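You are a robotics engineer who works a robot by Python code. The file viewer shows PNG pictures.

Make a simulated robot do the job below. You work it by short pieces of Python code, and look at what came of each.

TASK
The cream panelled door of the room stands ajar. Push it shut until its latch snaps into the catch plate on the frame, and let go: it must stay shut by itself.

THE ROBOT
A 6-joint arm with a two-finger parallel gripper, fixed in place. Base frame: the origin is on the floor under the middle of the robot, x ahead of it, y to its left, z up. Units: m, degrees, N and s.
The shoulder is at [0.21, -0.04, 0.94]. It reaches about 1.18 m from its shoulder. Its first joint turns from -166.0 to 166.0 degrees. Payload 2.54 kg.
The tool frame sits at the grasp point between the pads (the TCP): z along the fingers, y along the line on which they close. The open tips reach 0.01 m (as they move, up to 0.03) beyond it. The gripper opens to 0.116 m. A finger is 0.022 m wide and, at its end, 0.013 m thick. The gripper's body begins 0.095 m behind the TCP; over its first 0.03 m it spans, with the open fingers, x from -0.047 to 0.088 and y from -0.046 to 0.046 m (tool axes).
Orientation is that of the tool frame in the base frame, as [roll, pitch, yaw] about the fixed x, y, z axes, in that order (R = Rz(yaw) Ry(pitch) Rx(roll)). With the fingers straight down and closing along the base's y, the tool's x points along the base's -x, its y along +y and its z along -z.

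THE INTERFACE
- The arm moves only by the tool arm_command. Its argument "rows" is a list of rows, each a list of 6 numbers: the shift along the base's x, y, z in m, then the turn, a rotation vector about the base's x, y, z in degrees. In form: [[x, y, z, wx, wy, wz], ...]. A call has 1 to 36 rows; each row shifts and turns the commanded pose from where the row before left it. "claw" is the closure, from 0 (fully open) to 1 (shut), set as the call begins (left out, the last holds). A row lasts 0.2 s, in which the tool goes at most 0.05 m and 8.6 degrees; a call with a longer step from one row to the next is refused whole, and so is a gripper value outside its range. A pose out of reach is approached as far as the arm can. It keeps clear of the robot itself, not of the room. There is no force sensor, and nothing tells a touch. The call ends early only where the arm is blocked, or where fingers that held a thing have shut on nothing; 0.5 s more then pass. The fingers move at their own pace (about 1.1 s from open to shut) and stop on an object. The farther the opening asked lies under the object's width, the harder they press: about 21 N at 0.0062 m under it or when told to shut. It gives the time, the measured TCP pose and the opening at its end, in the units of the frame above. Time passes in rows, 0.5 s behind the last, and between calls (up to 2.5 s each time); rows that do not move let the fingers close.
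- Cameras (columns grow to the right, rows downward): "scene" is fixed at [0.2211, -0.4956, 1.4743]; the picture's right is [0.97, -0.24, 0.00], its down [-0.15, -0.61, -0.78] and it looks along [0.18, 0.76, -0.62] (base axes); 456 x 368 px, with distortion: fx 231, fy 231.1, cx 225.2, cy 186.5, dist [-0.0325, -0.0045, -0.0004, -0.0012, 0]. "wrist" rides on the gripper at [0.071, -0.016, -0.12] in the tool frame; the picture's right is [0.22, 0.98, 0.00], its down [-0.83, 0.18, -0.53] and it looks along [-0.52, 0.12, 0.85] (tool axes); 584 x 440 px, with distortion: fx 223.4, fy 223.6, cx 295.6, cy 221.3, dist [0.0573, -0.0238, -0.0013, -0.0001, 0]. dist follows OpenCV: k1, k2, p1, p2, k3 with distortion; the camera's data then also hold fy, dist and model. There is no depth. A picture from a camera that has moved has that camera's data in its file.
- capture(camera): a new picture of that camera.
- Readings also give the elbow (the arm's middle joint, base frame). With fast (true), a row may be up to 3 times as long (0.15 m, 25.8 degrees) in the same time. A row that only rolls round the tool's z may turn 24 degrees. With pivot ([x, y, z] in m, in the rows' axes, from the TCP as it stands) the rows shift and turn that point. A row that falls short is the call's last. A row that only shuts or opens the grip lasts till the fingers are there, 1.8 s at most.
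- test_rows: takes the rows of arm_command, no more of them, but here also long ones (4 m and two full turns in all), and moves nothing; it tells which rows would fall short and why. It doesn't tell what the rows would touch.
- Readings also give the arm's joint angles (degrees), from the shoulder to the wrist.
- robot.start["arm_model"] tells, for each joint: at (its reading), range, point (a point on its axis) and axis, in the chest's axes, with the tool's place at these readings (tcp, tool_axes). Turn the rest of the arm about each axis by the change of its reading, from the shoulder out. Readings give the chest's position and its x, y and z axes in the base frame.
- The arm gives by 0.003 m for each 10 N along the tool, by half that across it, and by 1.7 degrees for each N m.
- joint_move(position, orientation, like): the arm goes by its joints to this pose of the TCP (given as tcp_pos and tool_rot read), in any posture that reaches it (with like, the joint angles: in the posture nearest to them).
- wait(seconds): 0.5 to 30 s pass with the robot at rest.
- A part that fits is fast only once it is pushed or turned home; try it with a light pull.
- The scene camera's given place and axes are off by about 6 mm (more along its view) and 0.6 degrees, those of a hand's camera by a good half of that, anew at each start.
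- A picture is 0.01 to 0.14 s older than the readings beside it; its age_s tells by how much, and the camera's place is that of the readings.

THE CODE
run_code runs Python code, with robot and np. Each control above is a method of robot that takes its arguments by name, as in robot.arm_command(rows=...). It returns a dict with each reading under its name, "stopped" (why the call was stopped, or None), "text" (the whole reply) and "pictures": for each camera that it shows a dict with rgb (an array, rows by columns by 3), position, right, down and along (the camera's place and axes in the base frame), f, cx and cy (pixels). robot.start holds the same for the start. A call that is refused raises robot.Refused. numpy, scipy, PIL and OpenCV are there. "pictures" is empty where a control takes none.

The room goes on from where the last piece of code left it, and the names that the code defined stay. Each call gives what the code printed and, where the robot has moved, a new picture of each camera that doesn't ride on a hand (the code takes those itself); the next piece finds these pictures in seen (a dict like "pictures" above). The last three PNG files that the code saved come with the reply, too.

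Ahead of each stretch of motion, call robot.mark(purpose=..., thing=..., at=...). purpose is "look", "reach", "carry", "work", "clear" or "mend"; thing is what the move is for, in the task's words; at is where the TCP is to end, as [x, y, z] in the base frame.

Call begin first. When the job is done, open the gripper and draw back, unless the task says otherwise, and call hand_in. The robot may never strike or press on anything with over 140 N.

Request:
begin()

```text
The code runs in /workdir/runs/start0.
time_s: 0.0
tcp_pos: [0.004, 0.4934, 1.1455]
tool_rot: [-180.0, 0.0, -180.0]
opening: 0.116
joint angles: [-111.2, 9.8, 0.0, 88.0, 0.0, 89.9, 111.2]
elbow: [0.1821, 0.0305, 1.3788]
chest position: [0.2104, 0.0007, 0.9397]
chest axes: [[1.0, 0.0004, -0.0003], [-0.0004, 1.0, -0.001], [0.0003, 0.001, 1.0]]
at 0 s; pictures: scene
```

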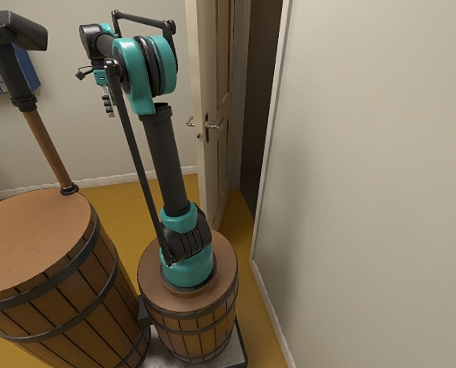

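```python
from PIL import Image
import cv2
print({k:v for k,v in robot.start.items() if k not in ('pictures',)})
s=robot.capture(camera='scene'); w=robot.capture(camera='wrist')
S0=s['pictures']['scene']; W0=w['pictures']['wrist']
for P in (S0,W0): print({k:v for k,v in P.items() if k!='rgb'})
def save(P,name,sc=3,crop=None):
    im=Image.fromarray(np.asarray(P['rgb']).astype(np.uint8))
    if crop: im=im.crop(crop)
    im.resize((im.width*sc,im.height*sc),Image.BICUBIC).save(name)
save(S0,'s0.png',3); save(W0,'w0.png',2)
```

```text
{'stopped': None, 'text': 'time_s: 0.0\ntcp_pos: [0.004, 0.4934, 1.1455]\ntool_rot: [-180.0, 0.0, -180.0]\nopening: 0.116\njoint angles: [-111.2, 9.8, 0.0, 88.0, 0.0, 89.9, 111.2]\nelbow: [0.1821, 0.0305, 1.3788]\nchest position: [0.2104, 0.0007, 0.9397]\nchest axes: [[1.0, 0.0004, -0.0003], [-0.0004, 1.0, -0.001], [0.0003, 0.001, 1.0]]', 'time_s': 0.0, 'tcp_pos': [0.004, 0.4934, 1.1455], 'tool_rot': [-180.0, 0.0, -180.0], 'opening': 0.116, 'joint angles': [-111.2, 9.8, 0.0, 88.0, 0.0, 89.9, 111.2], 'elbow': [0.1821, 0.0305, 1.3788], 'chest position': [0.2104, 0.0007, 0.9397], 'chest axes': [[1.0, 0.0004, -0.0003], [-0.0004, 1.0, -0.001], [0.0003, 0.001, 1.0]], 'arm_model': {'at': [-111.23, 9.78, 0.0, 88.05, -0.02, 89.94, 111.22], 'range': [[-164.0, 164.0], [-52.0, 84.0], [0.0, 0.0], [28.0, 167.0], [-164.0, 164.0], [-115.0, 115.0], [-172.0, 172.0]], 'point': [[-0.0002, -0.0408, -0.1593], [-0.0003, -0.041, 0.0007], [-0.0085, -0.02, 0.1324], [-0.0278, 0.0291, 0.4395], [-0.1707, 0.3968, 0.4533], [-0.2069, 0.49, 0.4534], [-0.2069, 0.4902, 0.3884]], 'axis': [[0.0003, 0.001, -1.0], [0.0, 0.0, 0.0], [0.0, 0.0, 0.0], [0.0, 0.0, 0.0], [-0.3622, 0.9321, 0.0008], [-0.9321, -0.3622, -0.0011], [0.0003, 0.0022, -1.0]], 'slides': [False, False, False, False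, False, False, False], 'tcp': [-0.2068, 0.4906, 0.2084], 'tool_axes': [[-1.0, -0.0002, -0.0003], [-0.0002, 1.0, 0.0022], [0.0003, 0.0022, -1.0]]}}
{'position': array([ 0.2211, -0.4956,  1.4743]), 'right': array([ 0.9716, -0.2365,  0.    ]), 'down': array([-0.1477, -0.6069, -0.7809]), 'along': array([ 0.1847,  0.7588, -0.6247]), 'f': 231.0, 'cx': 225.2, 'cy': 186.5, 'fy': 231.1, 'dist': array([-0.0325, -0.0045, -0.0004, -0.0012,  0.    ]), 'model': 'radial', 'age_s': 0.03}
{'position': array([-0.0665,  0.4759,  1.2661]), 'right': array([-2.157e-01,  9.765e-01, -4.000e-04]), 'down': array([0.8255, 0.1827, 0.5341]), 'along': array([ 0.5215,  0.1149, -0.8455]), 'f': 223.4, 'cx': 295.6, 'cy': 221.3, 'fy': 223.6, 'dist': array([ 0.0573, -0.0238, -0.0013, -0.0001,  0.    ]), 'model': 'radial', 'age_s': 0.021}
at 0 s; pictures: s0.png, w0.png
```

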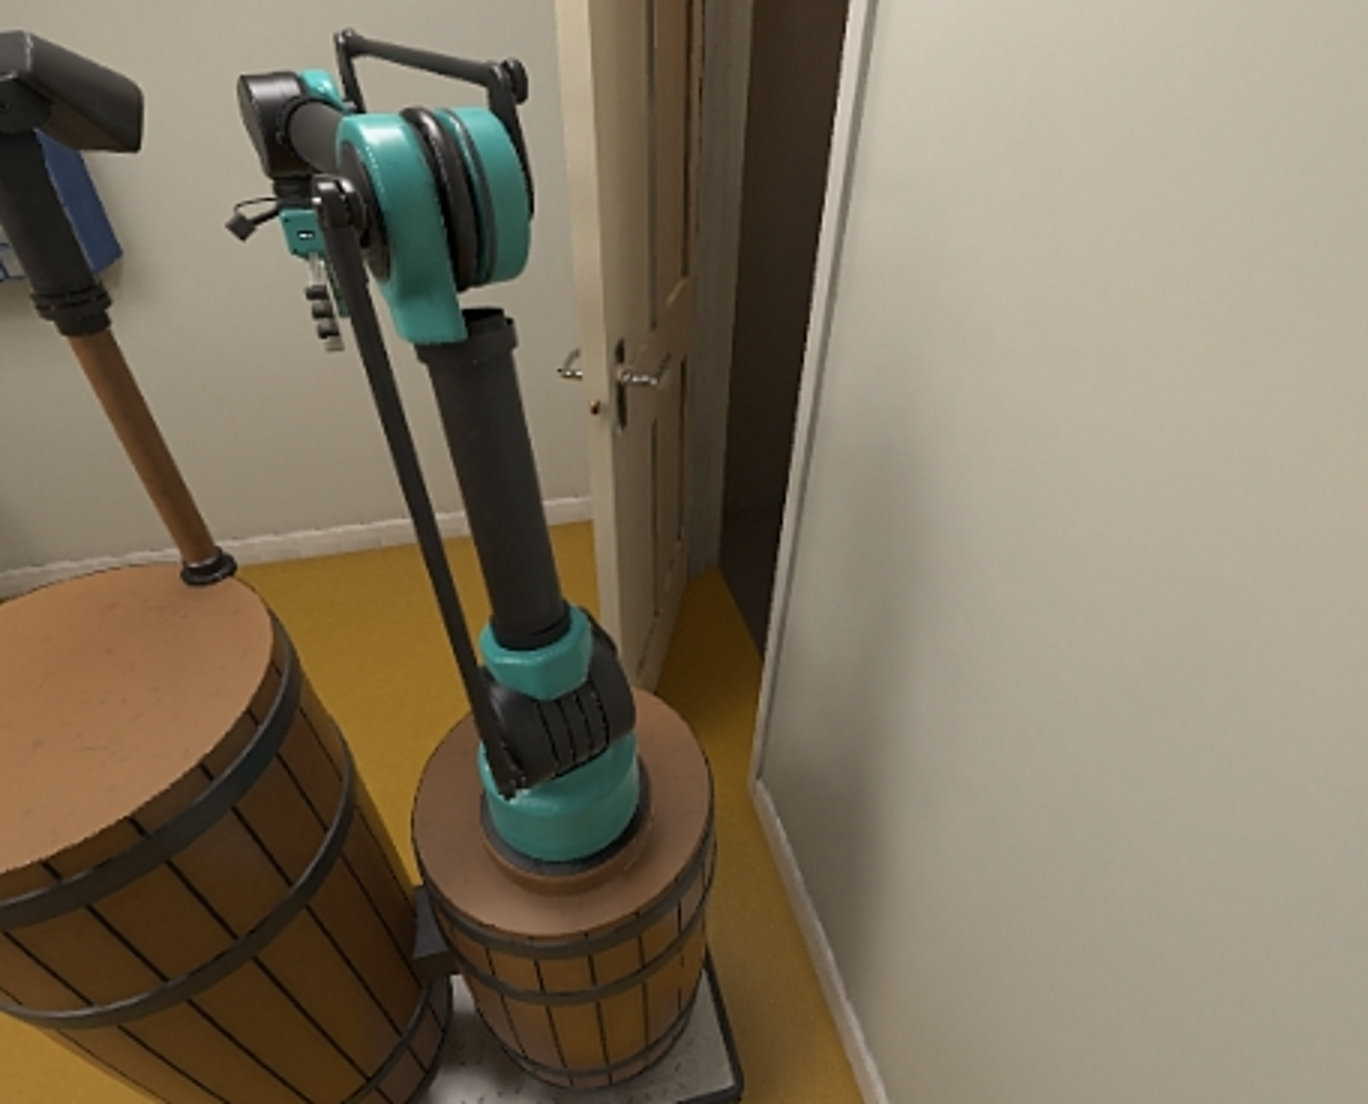

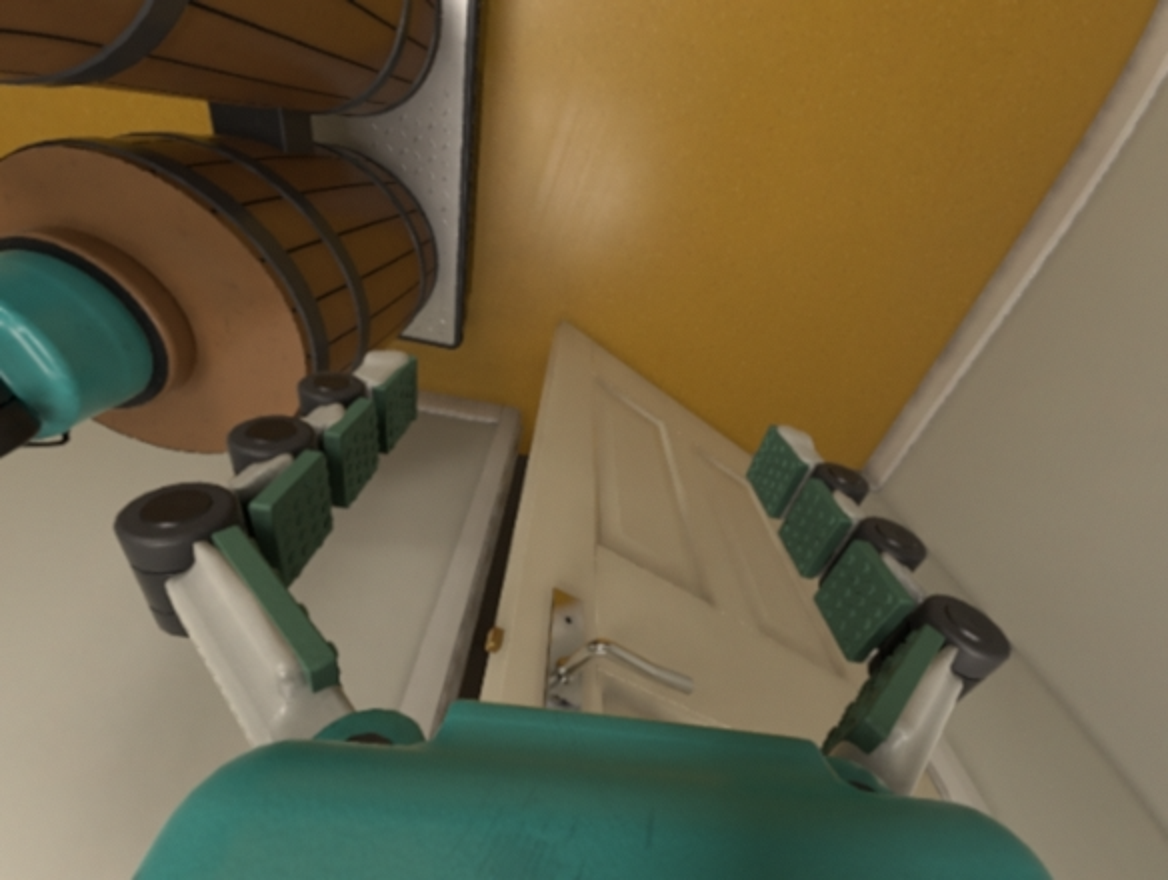

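```python
def K(P): return np.array([[P['f'],0,P['cx']],[0,P['fy'],P['cy']],[0,0,1]])
def Rc(P): return np.array([P['right'],P['down'],P['along']]).T
def ray(P,u,v):
    x=cv2.undistortPointsIter(np.array([[[u,v]]],float),K(P),np.array(P['dist']),None,None,(3,100,1e-9))[0,0]
    d=Rc(P)@np.array([x[0],x[1],1]); return np.array(P['position']),d/np.linalg.norm(d)
def onz(P,u,v,z=0):
    o,d=ray(P,u,v); return o+d*(z-o[2])/d[2]
def proj(P,X):
    c=(np.atleast_2d(X)-P['position'])@Rc(P)
    return cv2.projectPoints(c.astype(float),np.zeros(3),np.zeros(3),K(P),np.array(P['dist']))[0][:,0]
def tri(*obs):
    A=np.zeros((3,3));b=np.zeros(3);L=[]
    for P,u,v in obs:
        o,d=ray(P,u,v);M=np.eye(3)-np.outer(d,d);A+=M;b+=M@o;L.append((M,o))
    X=np.linalg.solve(A,b);return X,[round(float(np.linalg.norm(M@(X-o))),4) for M,o in L]
from PIL import ImageDraw
def zoom(P,name,box,sc=8,gamma=1,pts=()):
    a=np.asarray(P['rgb']).astype(float)/255
    im=Image.fromarray((255*a**gamma).astype(np.uint8)).crop(box)
    im=im.resize((im.width*sc,im.height*sc),Image.BICUBIC);d=ImageDraw.Draw(im)
    for u in range((box[0]//10+1)*10,box[2],10):
        x=(u-box[0]+.5)*sc; d.line([x,0,x,8],fill='red'); d.text((x+2,8),str(u),fill='red')
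    for v in range((box[1]//10+1)*10,box[3],10):
        y=(v-box[1]+.5)*sc; d.line([0,y,8,y],fill='red'); d.text((10,y-5),str(v),fill='red')
    for u,v in pts:
        x=(u-box[0]+.5)*sc;y=(v-box[1]+.5)*sc; d.ellipse([x-2,y-2,x+2,y+2],fill='blue')
    im.save(name)
zoom(S0,'a.png',(170,90,290,280),6,0.8)
zoom(W0,'b.png',(190,140,460,380),5,0.9)
```

```text
at 0 s; pictures: a.png, b.png
```

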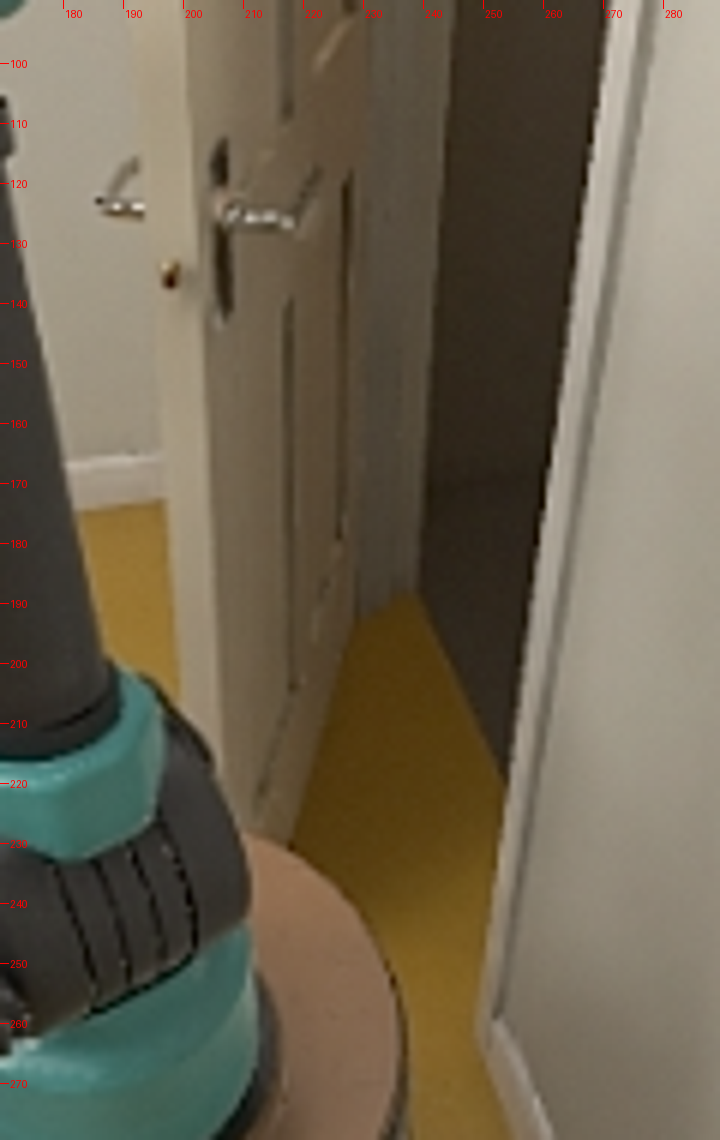

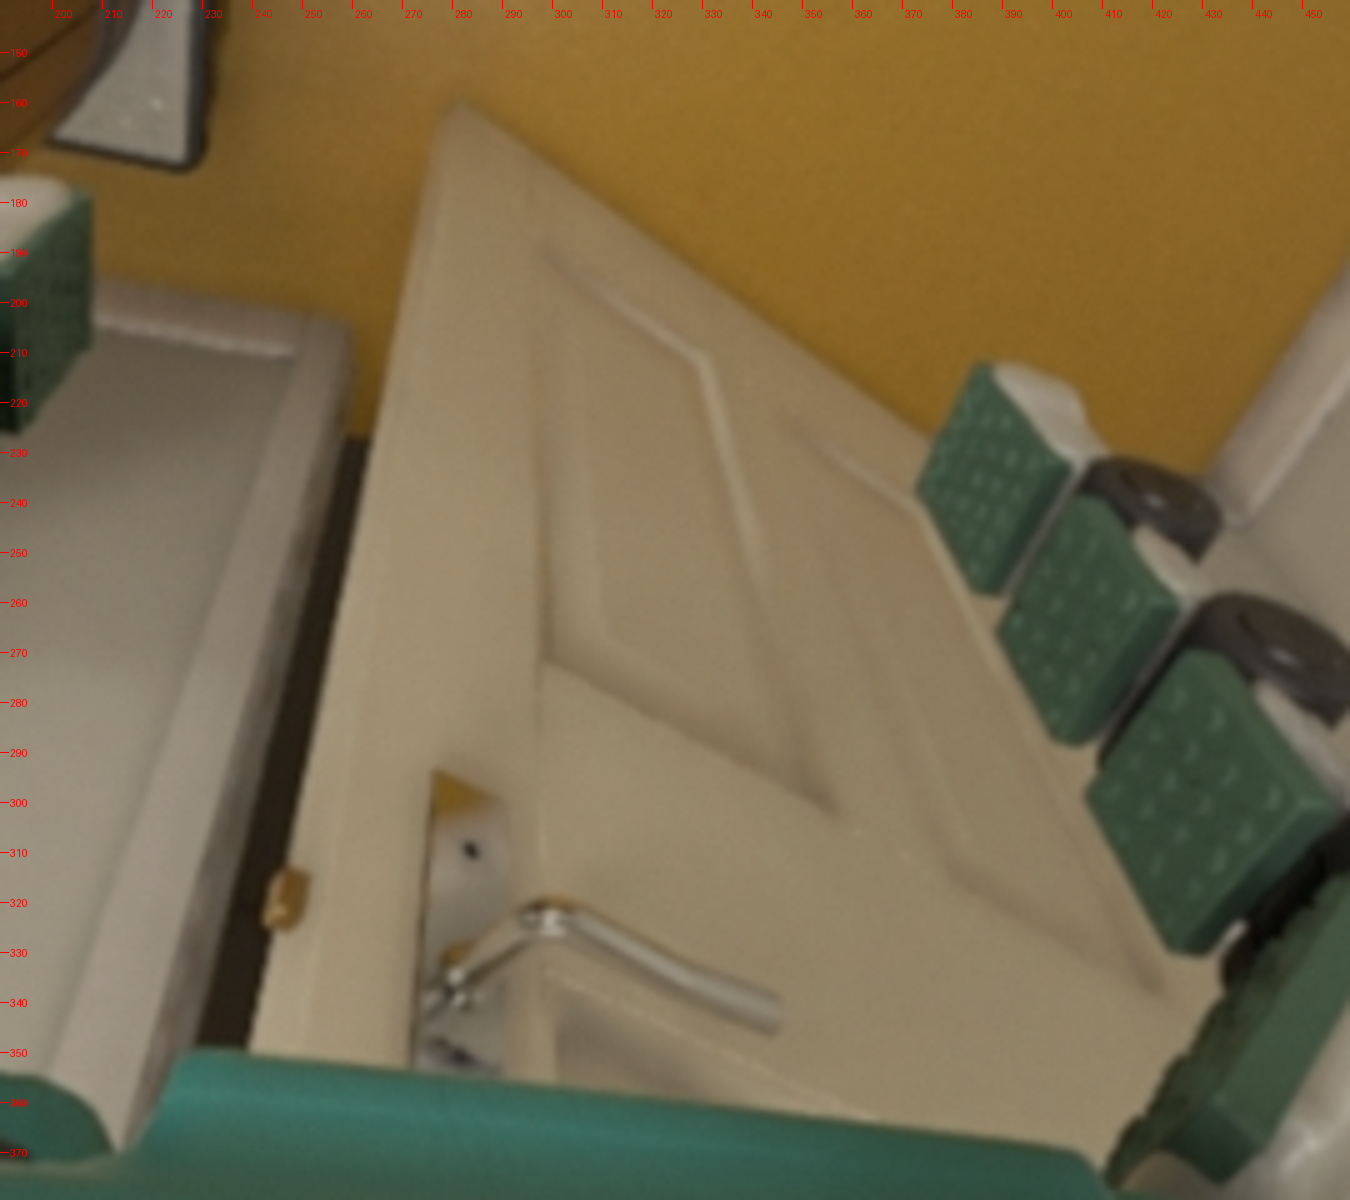

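```python
np.set_printoptions(precision=4,suppress=True,linewidth=150)
print('latch',tri((S0,197.8,135.3),(W0,246.5,319.5)))
print('lever elbow',tri((S0,186.8,123.5),(W0,299,322.5)))
print('lever tip',tri((S0,191.8,116.5),(W0,345,342.5)))
for n,(u,v) in dict(doorbot_free=(281.5,159.5),doorbot_free_far=(277,165),doorbot_mid=(330,195),doorbot2=(375,227),skirt1=(209,194),skirt2=(250,202),arch=(258,203.5),thresh=(261,227),backskirt=(430,234),backskirt2=(459,192)).items():
    print('W',n,onz(W0,u,v,0.008 if 'door' in n else 0))
for n,(u,v) in dict(doorbot_h=(228.5,193),doorbot=(218,230),jamb_far=(238.5,188),thresh=(253,220),arch=(249.5,263),sk=(257,279.5),sk2=(288,366),back=(183,174.5),back2=(196,173),back3=(0,199)).items():
    print('S',n,onz(S0,u,v,0.008 if 'door' in n else 0))
```

```text
latch (array([0.3285, 0.4679, 1.0035]), [0.0012, 0.0012])
lever elbow (array([0.2902, 0.5609, 1.0233]), [0.0004, 0.0004])
lever tip (array([0.3273, 0.6583, 1.0208]), [0.004, 0.004])
W doorbot_free [0.3242 0.4802 0.008 ]
W doorbot_free_far [0.3607 0.4607 0.008 ]
W doorbot_mid [0.4759 0.8132 0.008 ]
W doorbot2 [0.6387 1.178  0.008 ]
W skirt1 [0.6357 0.0831 0.    ]
W skirt2 [0.6358 0.3345 0.    ]
W arch [0.6354 0.3852 0.    ]
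W thresh [0.8101 0.428  0.    ]
W backskirt [0.6171 1.5669 0.    ]
W backskirt2 [0.2969 1.5696 0.    ]
S doorbot_h [0.662  1.1786 0.008 ]
S doorbot [0.4616 0.7425 0.008 ]
S jamb_far [0.7822 1.2396 0.    ]
S thresh [0.7812 0.7871 0.    ]
S arch [0.6185 0.3911 0.    ]
S sk [0.628  0.2564 0.    ]
S sk2 [ 0.6216 -0.25    0.    ]
S back [0.2584 1.6082 0.    ]
S back2 [0.4006 1.6027 0.    ]
S back3 [-1.5523  1.6277  0.    ]
at 0 s; pictures: none, as the robot has not moved
```

```python
from scipy.spatial.transform import Rotation as Rot
E=np.array([0.3242,0.4802,0]); dd=np.array([0.6387-0.3242,1.178-0.4802,0]); dd/=np.linalg.norm(dd); nn=np.array([dd[1],-dd[0],0])
print(np.degrees(np.arctan2(dd[0],dd[1])))
def ondoor(P,u,v,off=0):
    o,d=ray(P,u,v); X=o+d*((E+off*nn-o)@nn)/(d@nn); return X,round(float((X-E)@dd),4)
for n,(u,v) in dict(edge1=(250,345),edge2=(262,280),plate_bl=(276,293.5),plate_br=(290,300),panel_up_corner=(299,334),panel_low_corner=(298,272),panel_low_r=(357,302),p2l=(380,315),p2r=(423,341)).items():
    print(n,ondoor(W0,u,v))
for n,(u,v) in dict(plate_top=(206,112),plate_bot=(207,143)).items(): print(n,ondoor(S0,u,v,0.045))
for X in ([0.3285,0.4679,1.0035],[0.2902,0.5609,1.0233],[0.3273,0.6583,1.0208]): print((X-E)@dd,(X-E)@nn)
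for z in (0.9,1.0,1.05,1.1,1.15): print(z,proj(S0,E+0.06*dd+0.045*nn+[0,0,z]))
print(robot.test_rows(rows=[[0.25,0.06,0.02,0,-65,0],[0.08,-0.02,0,0,0,0],[0.15,-0.05,0,0,0,0],[0.16,-0.015,0,0,0,0]])['text'])
```

```text
24.26119473119918
edge1 (array([0.3254, 0.4829, 1.0521]), 0.003)
edge2 (array([0.326 , 0.4843, 0.9061]), 0.0045)
plate_bl (array([0.3425, 0.5208, 0.924 ]), 0.0445)
plate_br (array([0.3585, 0.5564, 0.923 ]), 0.0836)
panel_up_corner (array([0.3688, 0.5792, 0.9949]), 0.1086)
panel_low_corner (array([0.3686, 0.5786, 0.8195]), 0.108)
panel_low_r (array([0.4626, 0.7872, 0.8093]), 0.3368)
p2l (array([0.5045, 0.8803, 0.8102]), 0.4389)
p2r (array([0.5901, 1.0703, 0.8202]), 0.6472)
plate_top (array([0.3725, 0.4778, 1.1026]), 0.0176)
plate_bot (array([0.368 , 0.4678, 0.9584]), 0.0067)
-0.009446828814130654 0.008974264613689071
0.059602221839860865 -0.06415656748729626
0.16364430531174498 -0.07035454028729336
0.9 [[210.1686 148.4731]]
1.0 [[209.319 129.897]]
1.05 [[208.859  119.8192]]
1.1 [[208.3733 109.1595]]
1.15 [[207.86    97.8718]]
every row is in reach
at 0 s; pictures: scene
```

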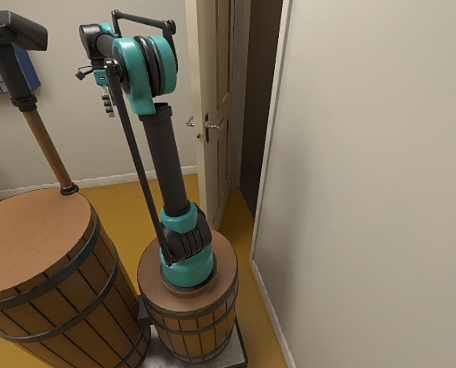

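```python
cur=np.array(robot.start['tcp_pos'])
def prof(n,ramp=2):
    w=np.ones(n)
    for i in range(ramp): w[i]=w[-1-i]=(i+1)/(ramp+1)
    return w/w.sum()
tgt=np.array([0.262,0.560,1.155])
rows=[list(w*np.r_[tgt-cur,0,-70,0]) for w in prof(11)]
print(robot.test_rows(rows=rows)['text'])
robot.mark(purpose='reach',thing='cream panelled door',at=tgt.tolist())
r=robot.arm_command(rows=rows,claw=1.0); print(r['text']); cmd=tgt.copy()
W1=robot.capture(camera='wrist')['pictures']['wrist']; S1=robot.capture(camera='scene')['pictures']['scene']
save(W1,'w1.png',2); save(S1,'s1.png',3)
```

```text
every row is in reach
time_s: 3.2
tcp_pos: [0.2627, 0.5591, 1.1569]
tool_rot: [-179.2, 69.6, -179.6]
opening: 0.0001
joint angles: [-106.5, 19.2, 0.0, 107.4, -68.9, 105.6, 95.7]
elbow: [0.1679, 0.1009, 1.3615]
joints allow a turn about the tool's z of: [70.0, -260.0]
chest position: [0.2104, 0.0008, 0.9397]
chest axes: [[1.0, 0.0, -0.0004], [0.0, 1.0, -0.0013], [0.0004, 0.0013, 1.0]]
at 3 s; pictures: scene, w1.png, s1.png
```

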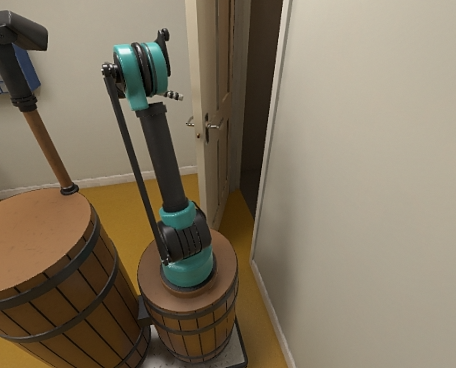

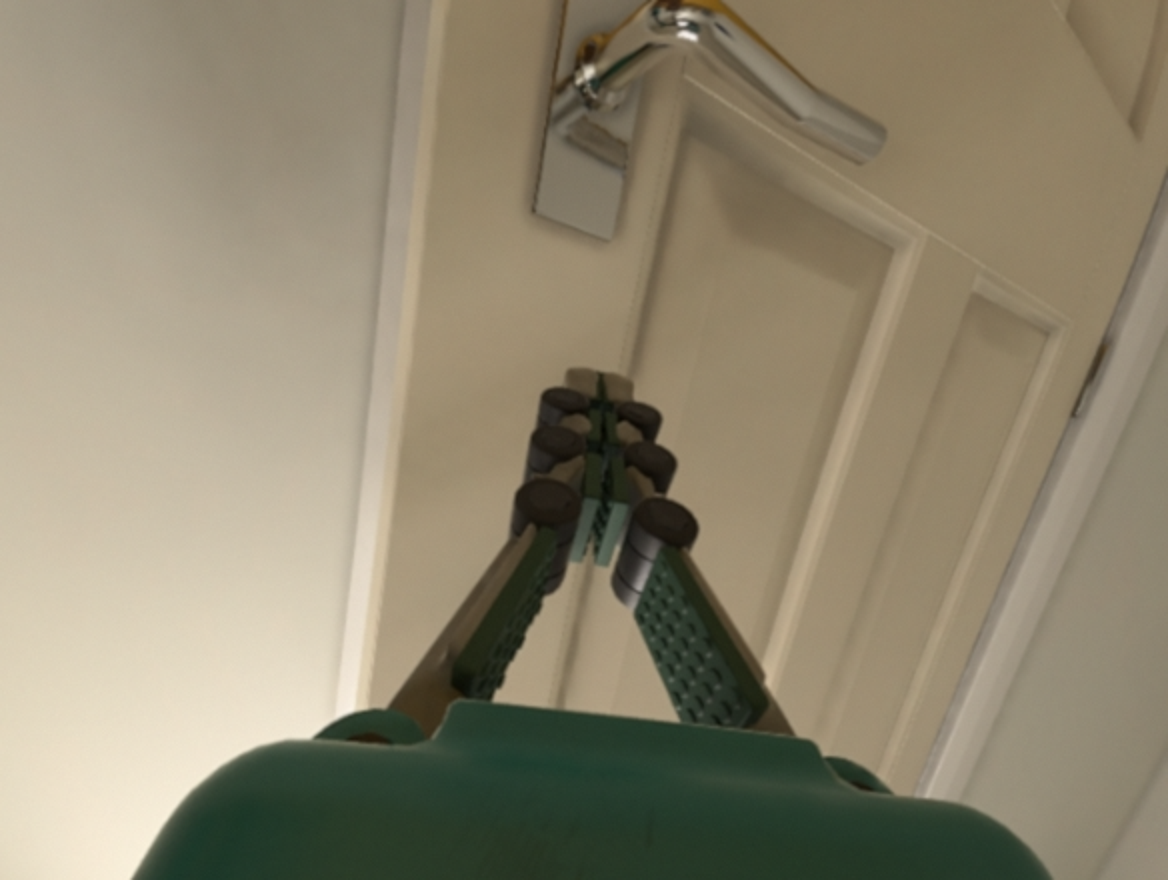

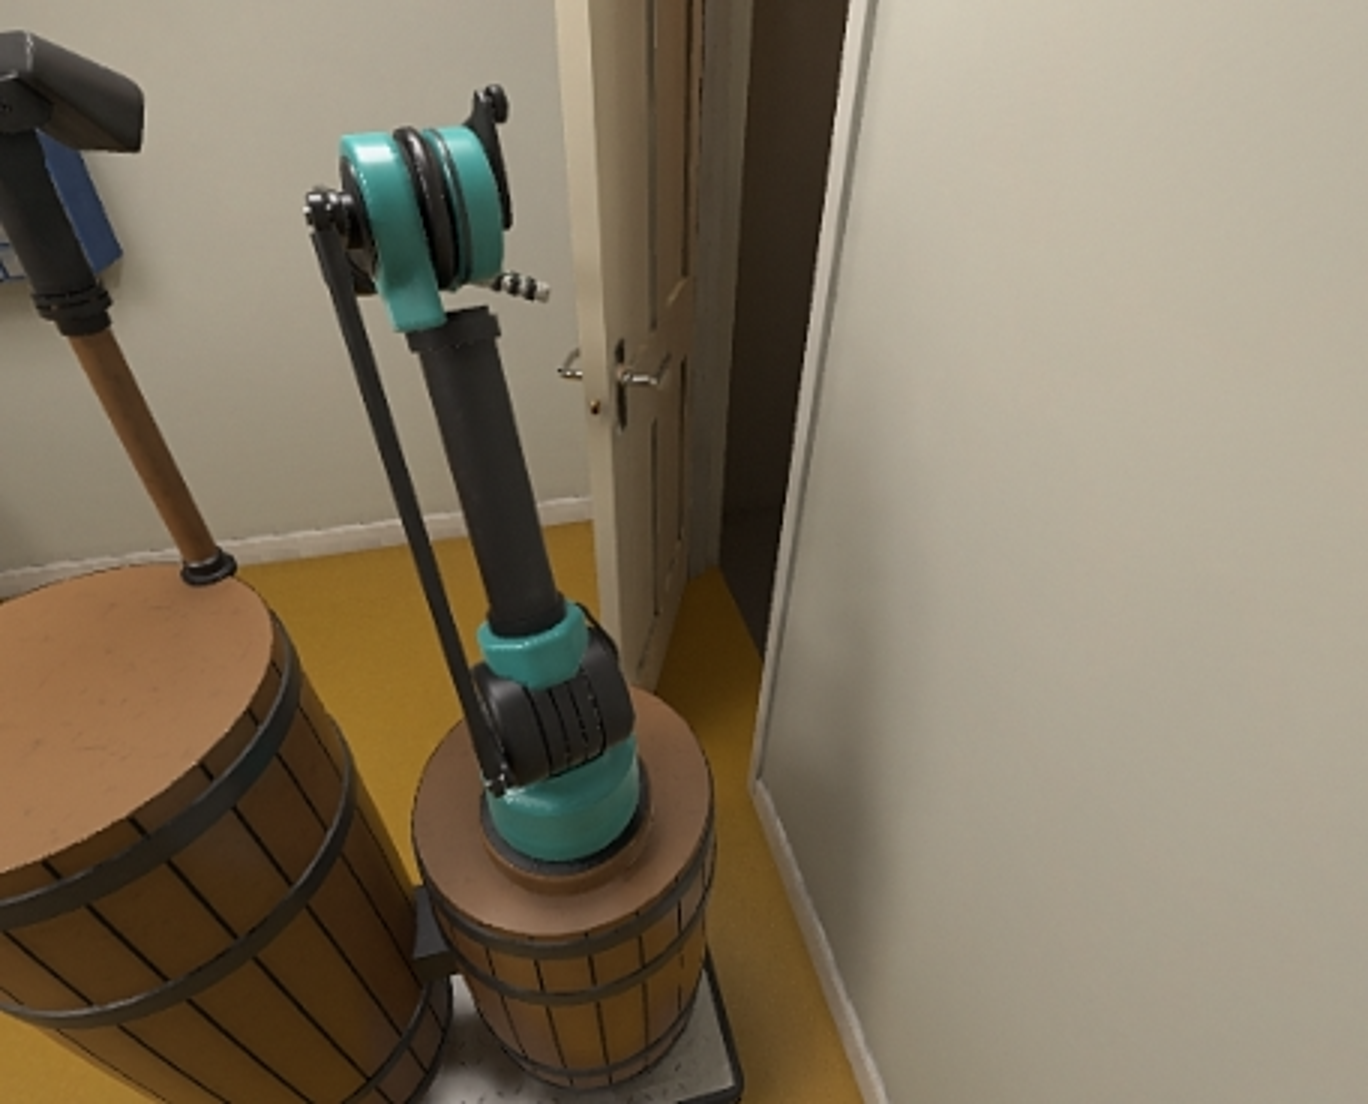

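```python
print({k:v for k,v in W1.items() if k!='rgb'})
Rt=Rot.from_euler('xyz',r['tool_rot'],degrees=True).as_matrix(); p=np.array(r['tcp_pos'])
o,d=ray(W1,300,185.5); ot=Rt.T@(o-p); dt=Rt.T@d
print('tip in tool',ot+dt*(0.011-ot[0])/dt[0])
print('panel corner',tri((W0,299,334),(W1,343,37)))
print('lever tip',tri((W0,345,342.5),(W1,438,73)))
for n,(u,v) in dict(e1=(222,10),e2=(204,170),e3=(186,340),pl1=(266,105),pl2=(304,120),pan=(343,37),pan2=(311,180),pan3=(463,115),pan4=(489,135),pan5=(535,162),hinge=(546,187),h2=(470,370)).items(): print(n,ondoor(W1,u,v))
o,d=ray(S1,183,97.5); print('tip scene',o+d*(0.553-o[1])/d[1])
for (u,v) in [(546,187),(202,10),(168,340),(215,10),(179,340)]:
    o,d=ray(W1,u,v); print([ (o+d*(x-o[0])/d[0]) for x in (0.635,0.65)])
zoom(W1,'a.png',(440,60,584,260),6)
zoom(W1,'b.png',(150,0,350,220),5)
```

```text
{'position': array([0.1266, 0.5429, 1.1335]), 'right': array([-0.0722,  0.9761, -0.2052]), 'down': array([-0.214 ,  0.1858,  0.959 ]), 'along': array([0.9742, 0.1132, 0.1955]), 'f': 223.4, 'cx': 295.6, 'cy': 221.3, 'fy': 223.6, 'dist': array([ 0.0573, -0.0238, -0.0013, -0.0001,  0.    ]), 'model': 'radial', 'age_s': 0.02}
tip in tool [ 0.011  -0.0005  0.021 ]
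panel corner (array([0.3308, 0.5715, 1.0207]), [0.0023, 0.0023])
lever tip (array([0.3179, 0.6523, 1.0333]), [0.0025, 0.0025])
e1 (array([0.325 , 0.4819, 1.0314]), 0.0018)
e2 (array([0.3249, 0.4818, 1.1451]), 0.0017)
e3 (array([0.3265, 0.4852, 1.3101]), 0.0055)
pl1 (array([0.3427, 0.5213, 1.0804]), 0.0451)
pl2 (array([0.359 , 0.5573, 1.081 ]), 0.0846)
pan (array([0.3684, 0.5784, 1.0023]), 0.1077)
pan2 (array([0.3682, 0.5779, 1.1346]), 0.1072)
pan3 (array([0.4616, 0.7851, 1.0037]), 0.3344)
pan4 (array([0.4977, 0.8652, 1.0087]), 0.4222)
pan5 (array([0.5863, 1.0618, 1.0075]), 0.6379)
hinge (array([0.635 , 1.1697, 1.0416]), 0.7563)
h2 (array([0.6407, 1.1825, 1.5675]), 0.7703)
tip scene [0.2854 0.553  1.1483]
[array([0.635 , 1.1698, 1.0416]), array([0.65  , 1.1883, 1.0389])]
[array([0.635 , 0.3517, 0.881 ]), array([0.65  , 0.346 , 0.8735])]
[array([0.635 , 0.3545, 1.5881]), array([0.65  , 0.349 , 1.6015])]
[array([0.635 , 0.3743, 0.8751]), array([0.65  , 0.3693, 0.8675])]
[array([0.635 , 0.3799, 1.5848]), array([0.65  , 0.3751, 1.5981])]
at 3 s; pictures: a.png, b.png
```

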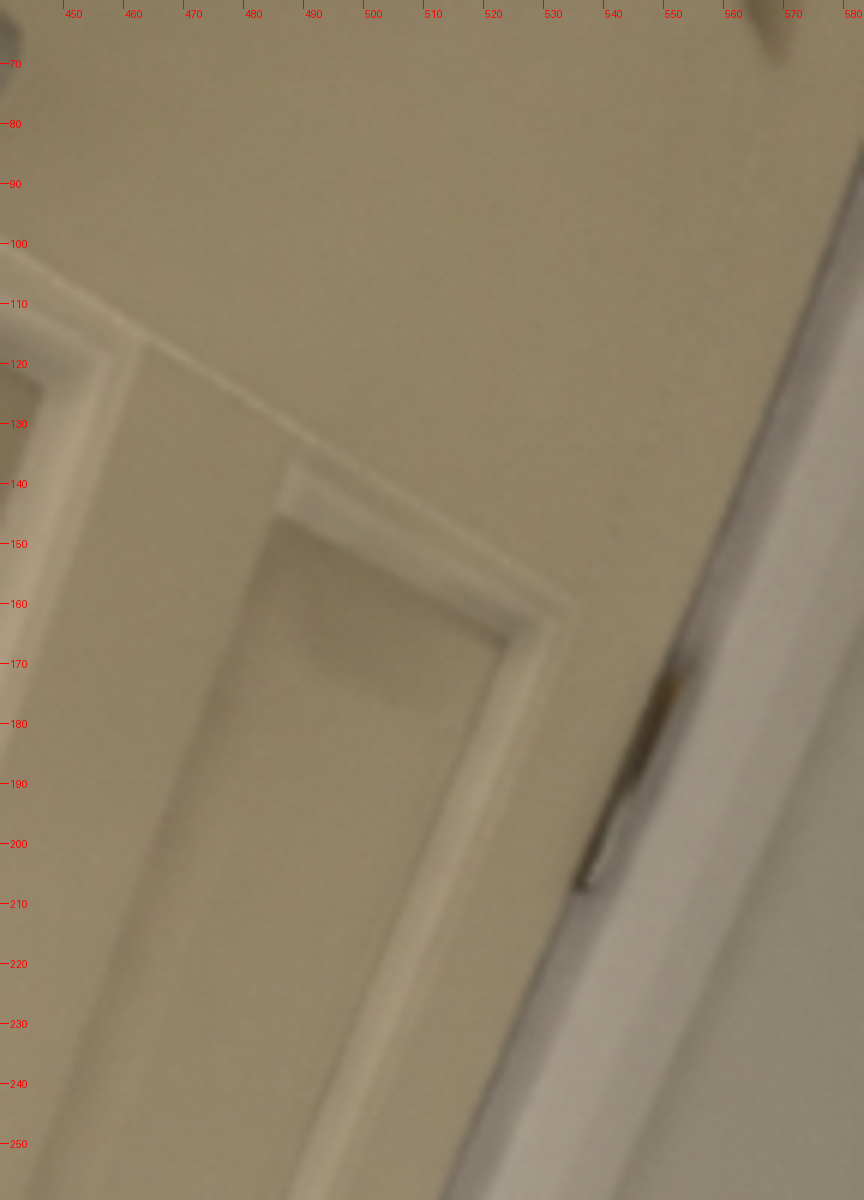

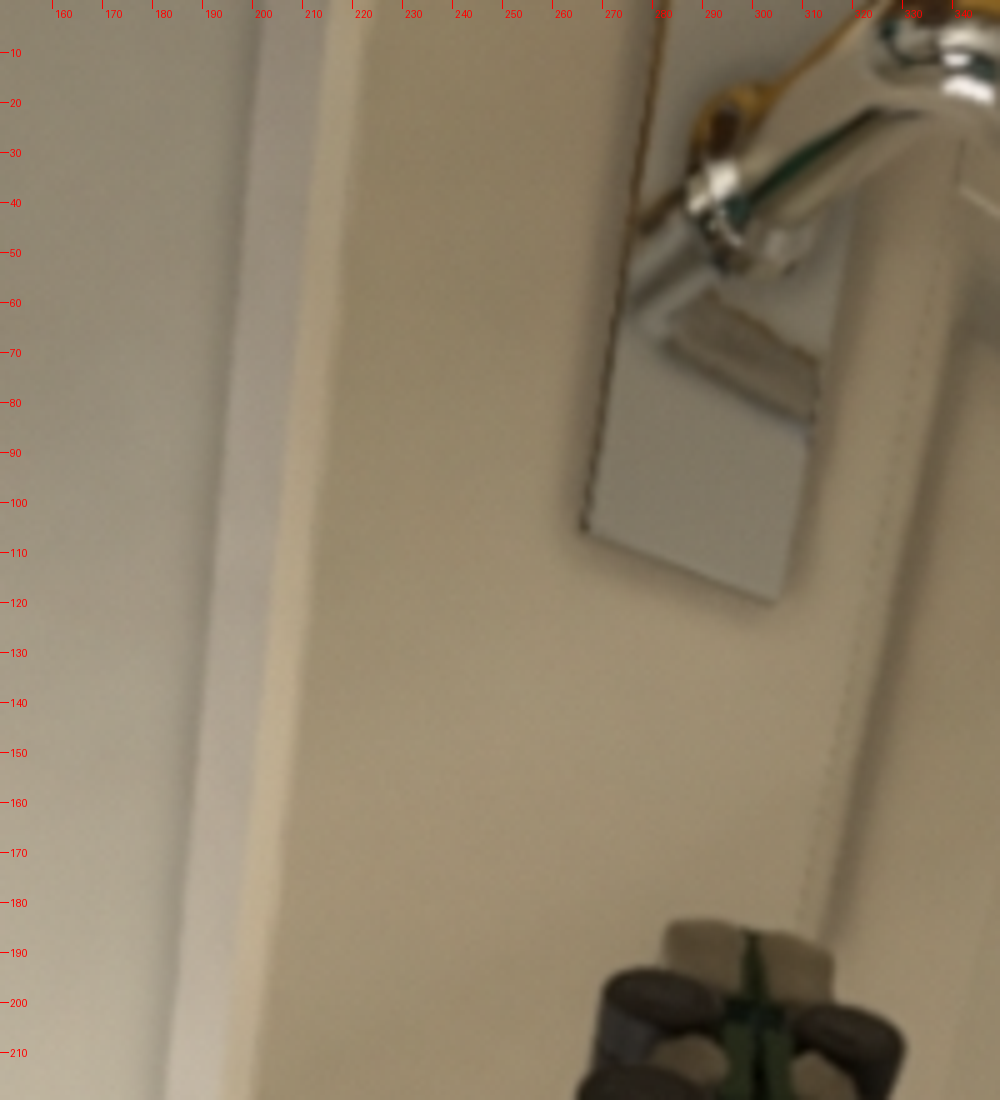

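```python
H=np.array([0.638,1.177,1.155])
def tcp_at(th,rr=0.708): t=np.radians(th); return H+np.array([-rr*np.sin(t)-0.0235,-rr*np.cos(t),0])
steps=[1.2,1.6,1.4,1.1,1.0,1.2,1.5,1.7,1.8,1.8,1.8,1.8,1.8,1.7,1.5,1.4,1.2,1.0,0.8,0.5]
ths=29.7-np.cumsum(steps); print(ths)
pts=[cmd]+[tcp_at(t) for t in ths]
rows=[list(b-a)+[0,0,0] for a,b in zip(pts,pts[1:])]
print(robot.test_rows(rows=rows)['text'],pts[-1])
robot.mark(purpose='work',thing='cream panelled door',at=pts[-1].tolist())
r=robot.arm_command(rows=rows); print(r['text']); cmd=pts[-1].copy()
W2=robot.capture(camera='wrist')['pictures']['wrist']; S2=robot.capture(camera='scene')['pictures']['scene']
save(W2,'w2.png',2); save(S2,'s2.png',3)
```

```text
[28.5 26.9 25.5 24.4 23.4 22.2 20.7 19.  17.2 15.4 13.6 11.8 10.   8.3  6.8  5.4  4.2  3.2  2.4  1.9]
every row is in reach [0.591  0.4694 1.155 ]
time_s: 7.7
tcp_pos: [0.5902, 0.4674, 1.1571]
tool_rot: [-179.5, 69.9, -179.5]
opening: 0.0001
joint angles: [-73.5, 7.6, 0.0, 110.6, -69.1, 74.5, 84.1]
elbow: [0.2266, 0.0162, 1.3802]
joints allow a turn about the tool's z of: [80.0, -250.0]
chest position: [0.2106, 0.0005, 0.9397]
chest axes: [[1.0, 0.0, -0.0006], [0.0, 1.0, -0.001], [0.0006, 0.001, 1.0]]
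at 8 s; pictures: scene, w2.png, s2.png
```

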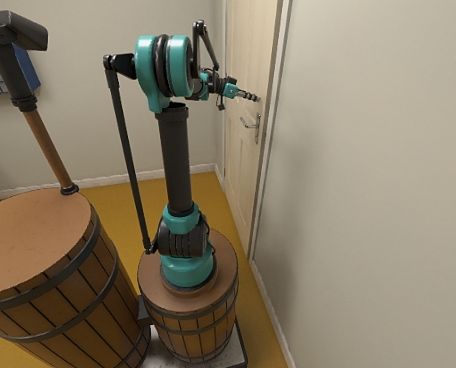

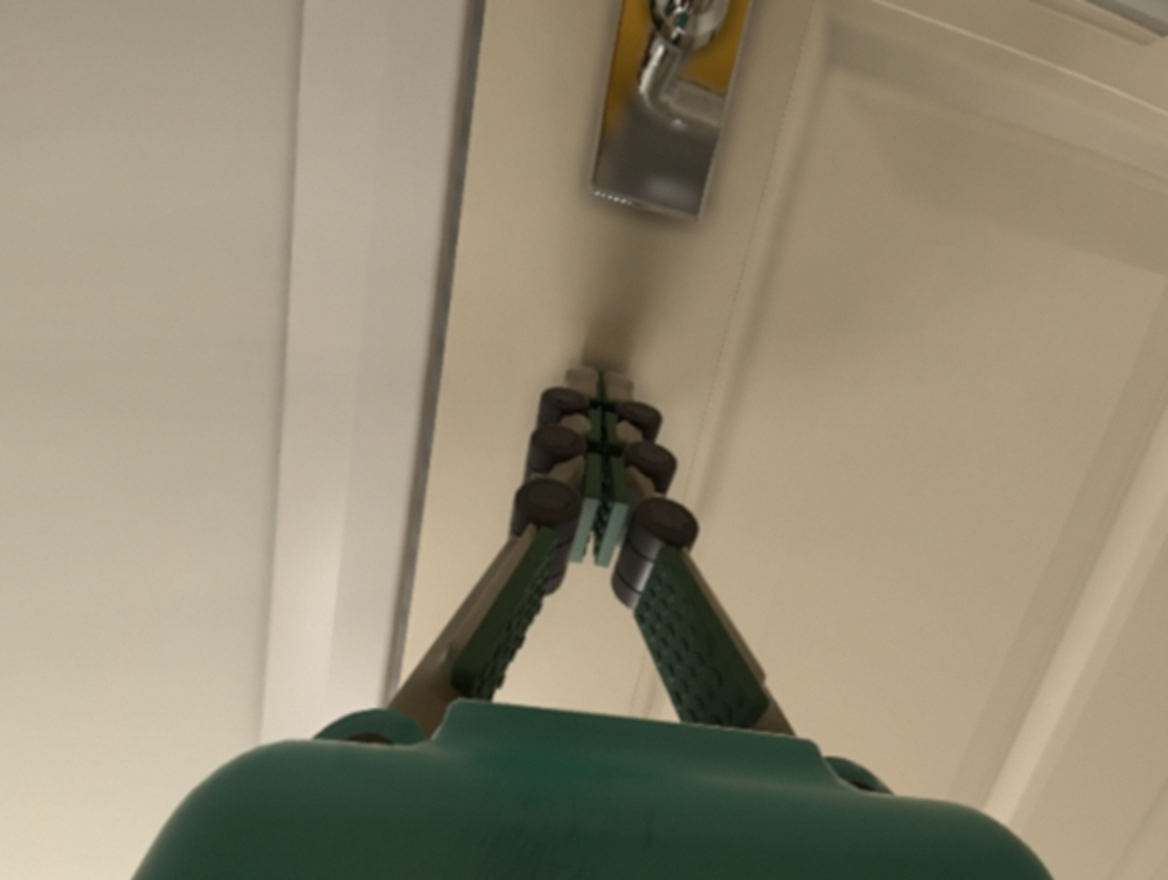

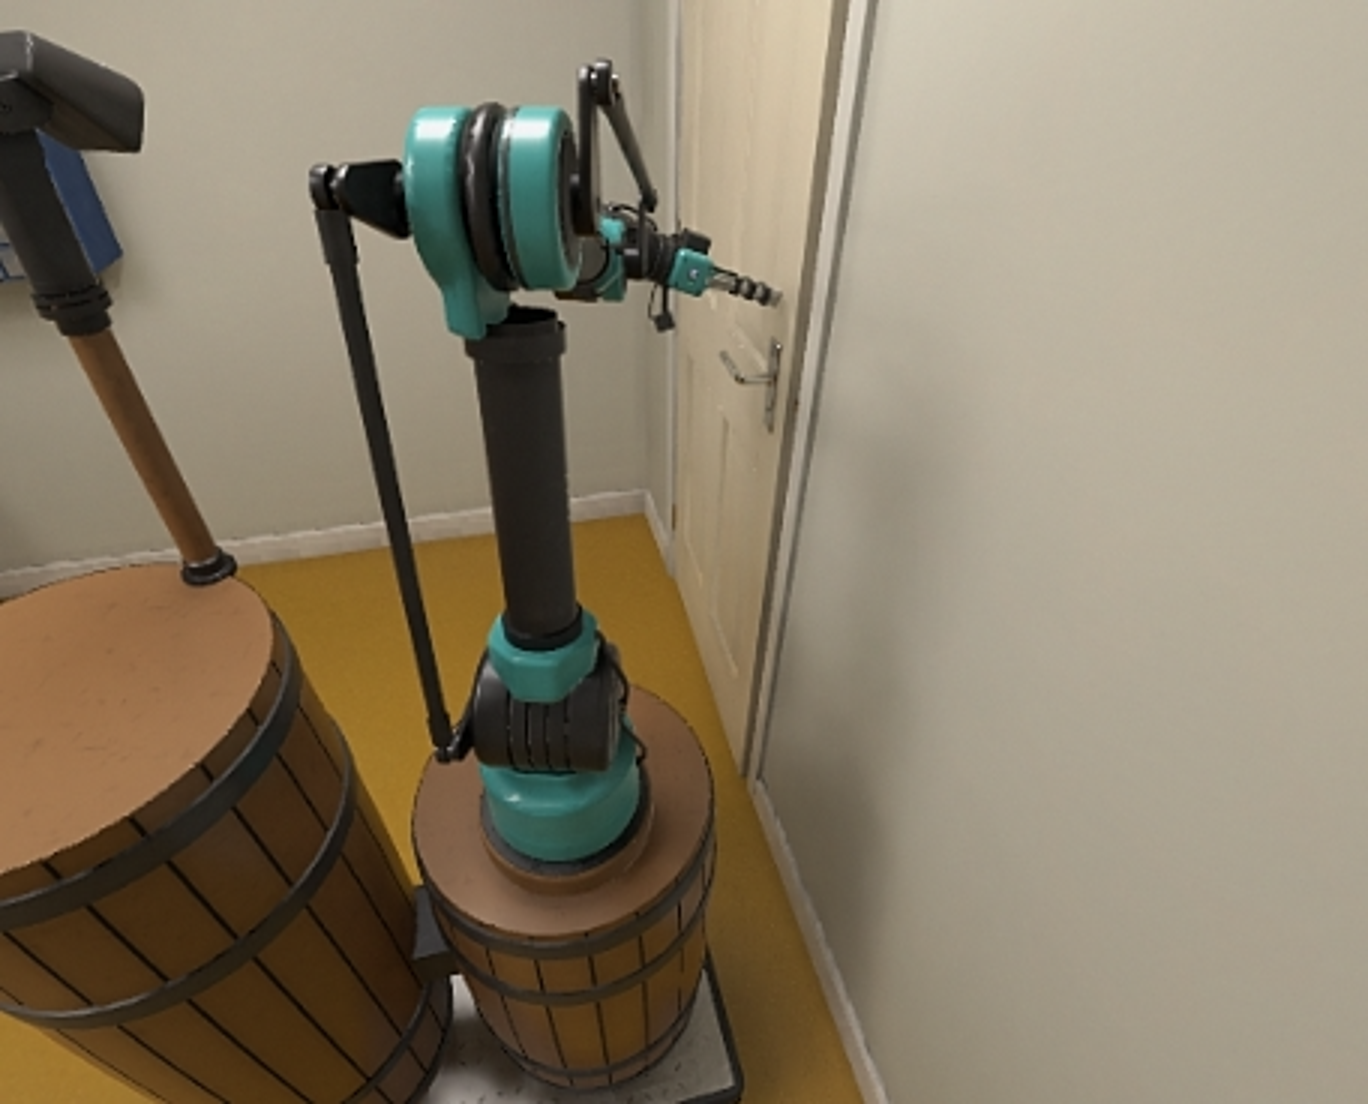

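```python
def vline(*obs):
    A=[];b=[]
    for P,u,v in obs:
        o,d=ray(P,u,v); n=np.array([-d[1],d[0]]);n/=np.linalg.norm(n);A.append(n);b.append(n@o[:2])
    X=np.linalg.lstsq(np.array(A),np.array(b),rcond=None)[0];return X,np.array(A)@X-b
def onx(P,u,v,x):
    o,d=ray(P,u,v); return o+d*(x-o[0])/d[0]
def ony(P,u,v,y):
    o,d=ray(P,u,v); return o+d*(y-o[1])/d[1]
print('architrave outer',vline((W1,201,10),(W1,183,210),(W2,151,10),(W2,141,200),(W2,131,350)))
for x in (0.61,0.614,0.62,0.625):
    print(x,onx(W2,295.5,95,x),onx(W2,349,109,x),onx(W2,232,105,x),onx(W2,376,120,x))
zoom(S2,'a.png',(235,70,295,160),12)
zoom(W2,'b.png',(130,0,390,220),5)
for v in (20,60): print(v,[ (u,int(S2['rgb'][v,u,0]),int(S2['rgb'][v,u,2]),round(ony(S2,u,v,0.41)[0],3)) for u in range(268,294)])
```

```text
architrave outer (array([0.6473, 0.3468]), array([ 0.0014, -0.0013,  0.0008,  0.0002, -0.0011]))
0.61 [0.61   0.4528 1.0851] [0.61   0.4883 1.0853] [0.61   0.4154 1.0996] [0.61   0.5077 1.0878]
0.614 [0.614  0.4528 1.0838] [0.614  0.4893 1.0841] [0.614  0.4145 1.0988] [0.614  0.5092 1.0866]
0.62 [0.62   0.4529 1.082 ] [0.62   0.4907 1.0822] [0.62   0.4131 1.0975] [0.62   0.5113 1.0849]
0.625 [0.625  0.453  1.0805] [0.625  0.4919 1.0807] [0.625  0.412  1.0965] [0.625  0.5132 1.0835]
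20 [(268, 215, 173, np.float64(0.594)), (269, 215, 172, np.float64(0.598)), (270, 215, 171, np.float64(0.601)), (271, 216, 171, np.float64(0.605)), (272, 216, 171, np.float64(0.609)), (273, 218, 174, np.float64(0.613)), (274, 225, 183, np.float64(0.616)), (275, 154, 116, np.float64(0.62)), (276, 138, 102, np.float64(0.624)), (277, 135, 101, np.float64(0.628)), (278, 134, 101, np.float64(0.631)), (279, 126, 94, np.float64(0.635)), (280, 168, 140, np.float64(0.639)), (281, 215, 191, np.float64(0.643)), (282, 214, 192, np.float64(0.646)), (283, 211, 189, np.float64(0.65)), (284, 212, 191, np.float64(0.654)), (285, 214, 193, np.float64(0.658)), (286, 167, 146, np.float64(0.662)), (287, 128, 107, np.float64(0.666)), (288, 129, 108, np.float64(0.669)), (289, 127, 105, np.float64(0.673)), (290, 199, 176, np.float64(0.677)), (291, 196, 172, np.float64(0.681)), (292, 197, 172, np.float64(0.685)), (293, 198, 173, np.float64(0.689))]
60 [(268, 207, 163, np.float64(0.608)), (269, 213, 170, np.float64(0.612)), (270, 184, 144, np.float64(0.616)), (271, 134, 99, np.float64(0.62)), (272, 122, 90, np.float64(0.625)), (273, 123, 92, np.float64(0.629)), (274, 122, 91, np.float64(0.633)), (275, 140, 111, np.float64(0.637)), (276, 207, 180, np.float64(0.641)), (277, 205, 179, np.float64(0.645)), (278, 202, 178, np.float64(0.649)), (279, 206, 183, np.float64(0.653)), (280, 198, 176, np.float64(0.658)), (281, 121, 100, np.float64(0.662)), (282, 120, 99, np.float64(0.666)), (283, 126, 105, np.float64(0.67)), (284, 163, 141, np.float64(0.674)), (285, 185, 162, np.float64(0.679)), (286, 185, 161, np.float64(0.683)), (287, 188, 164, np.float64(0.687)), (288, 190, 166, np.float64(0.691)), (289, 194, 169, np.float64(0.695)), (290, 194, 169, np.float64(0.7)), (291, 196, 170, np.float64(0.704)), (292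, 196, 169, np.float64(0.708)), (293, 197, 170, np.float64(0.713))]
at 8 s; pictures: a.png, b.png
```

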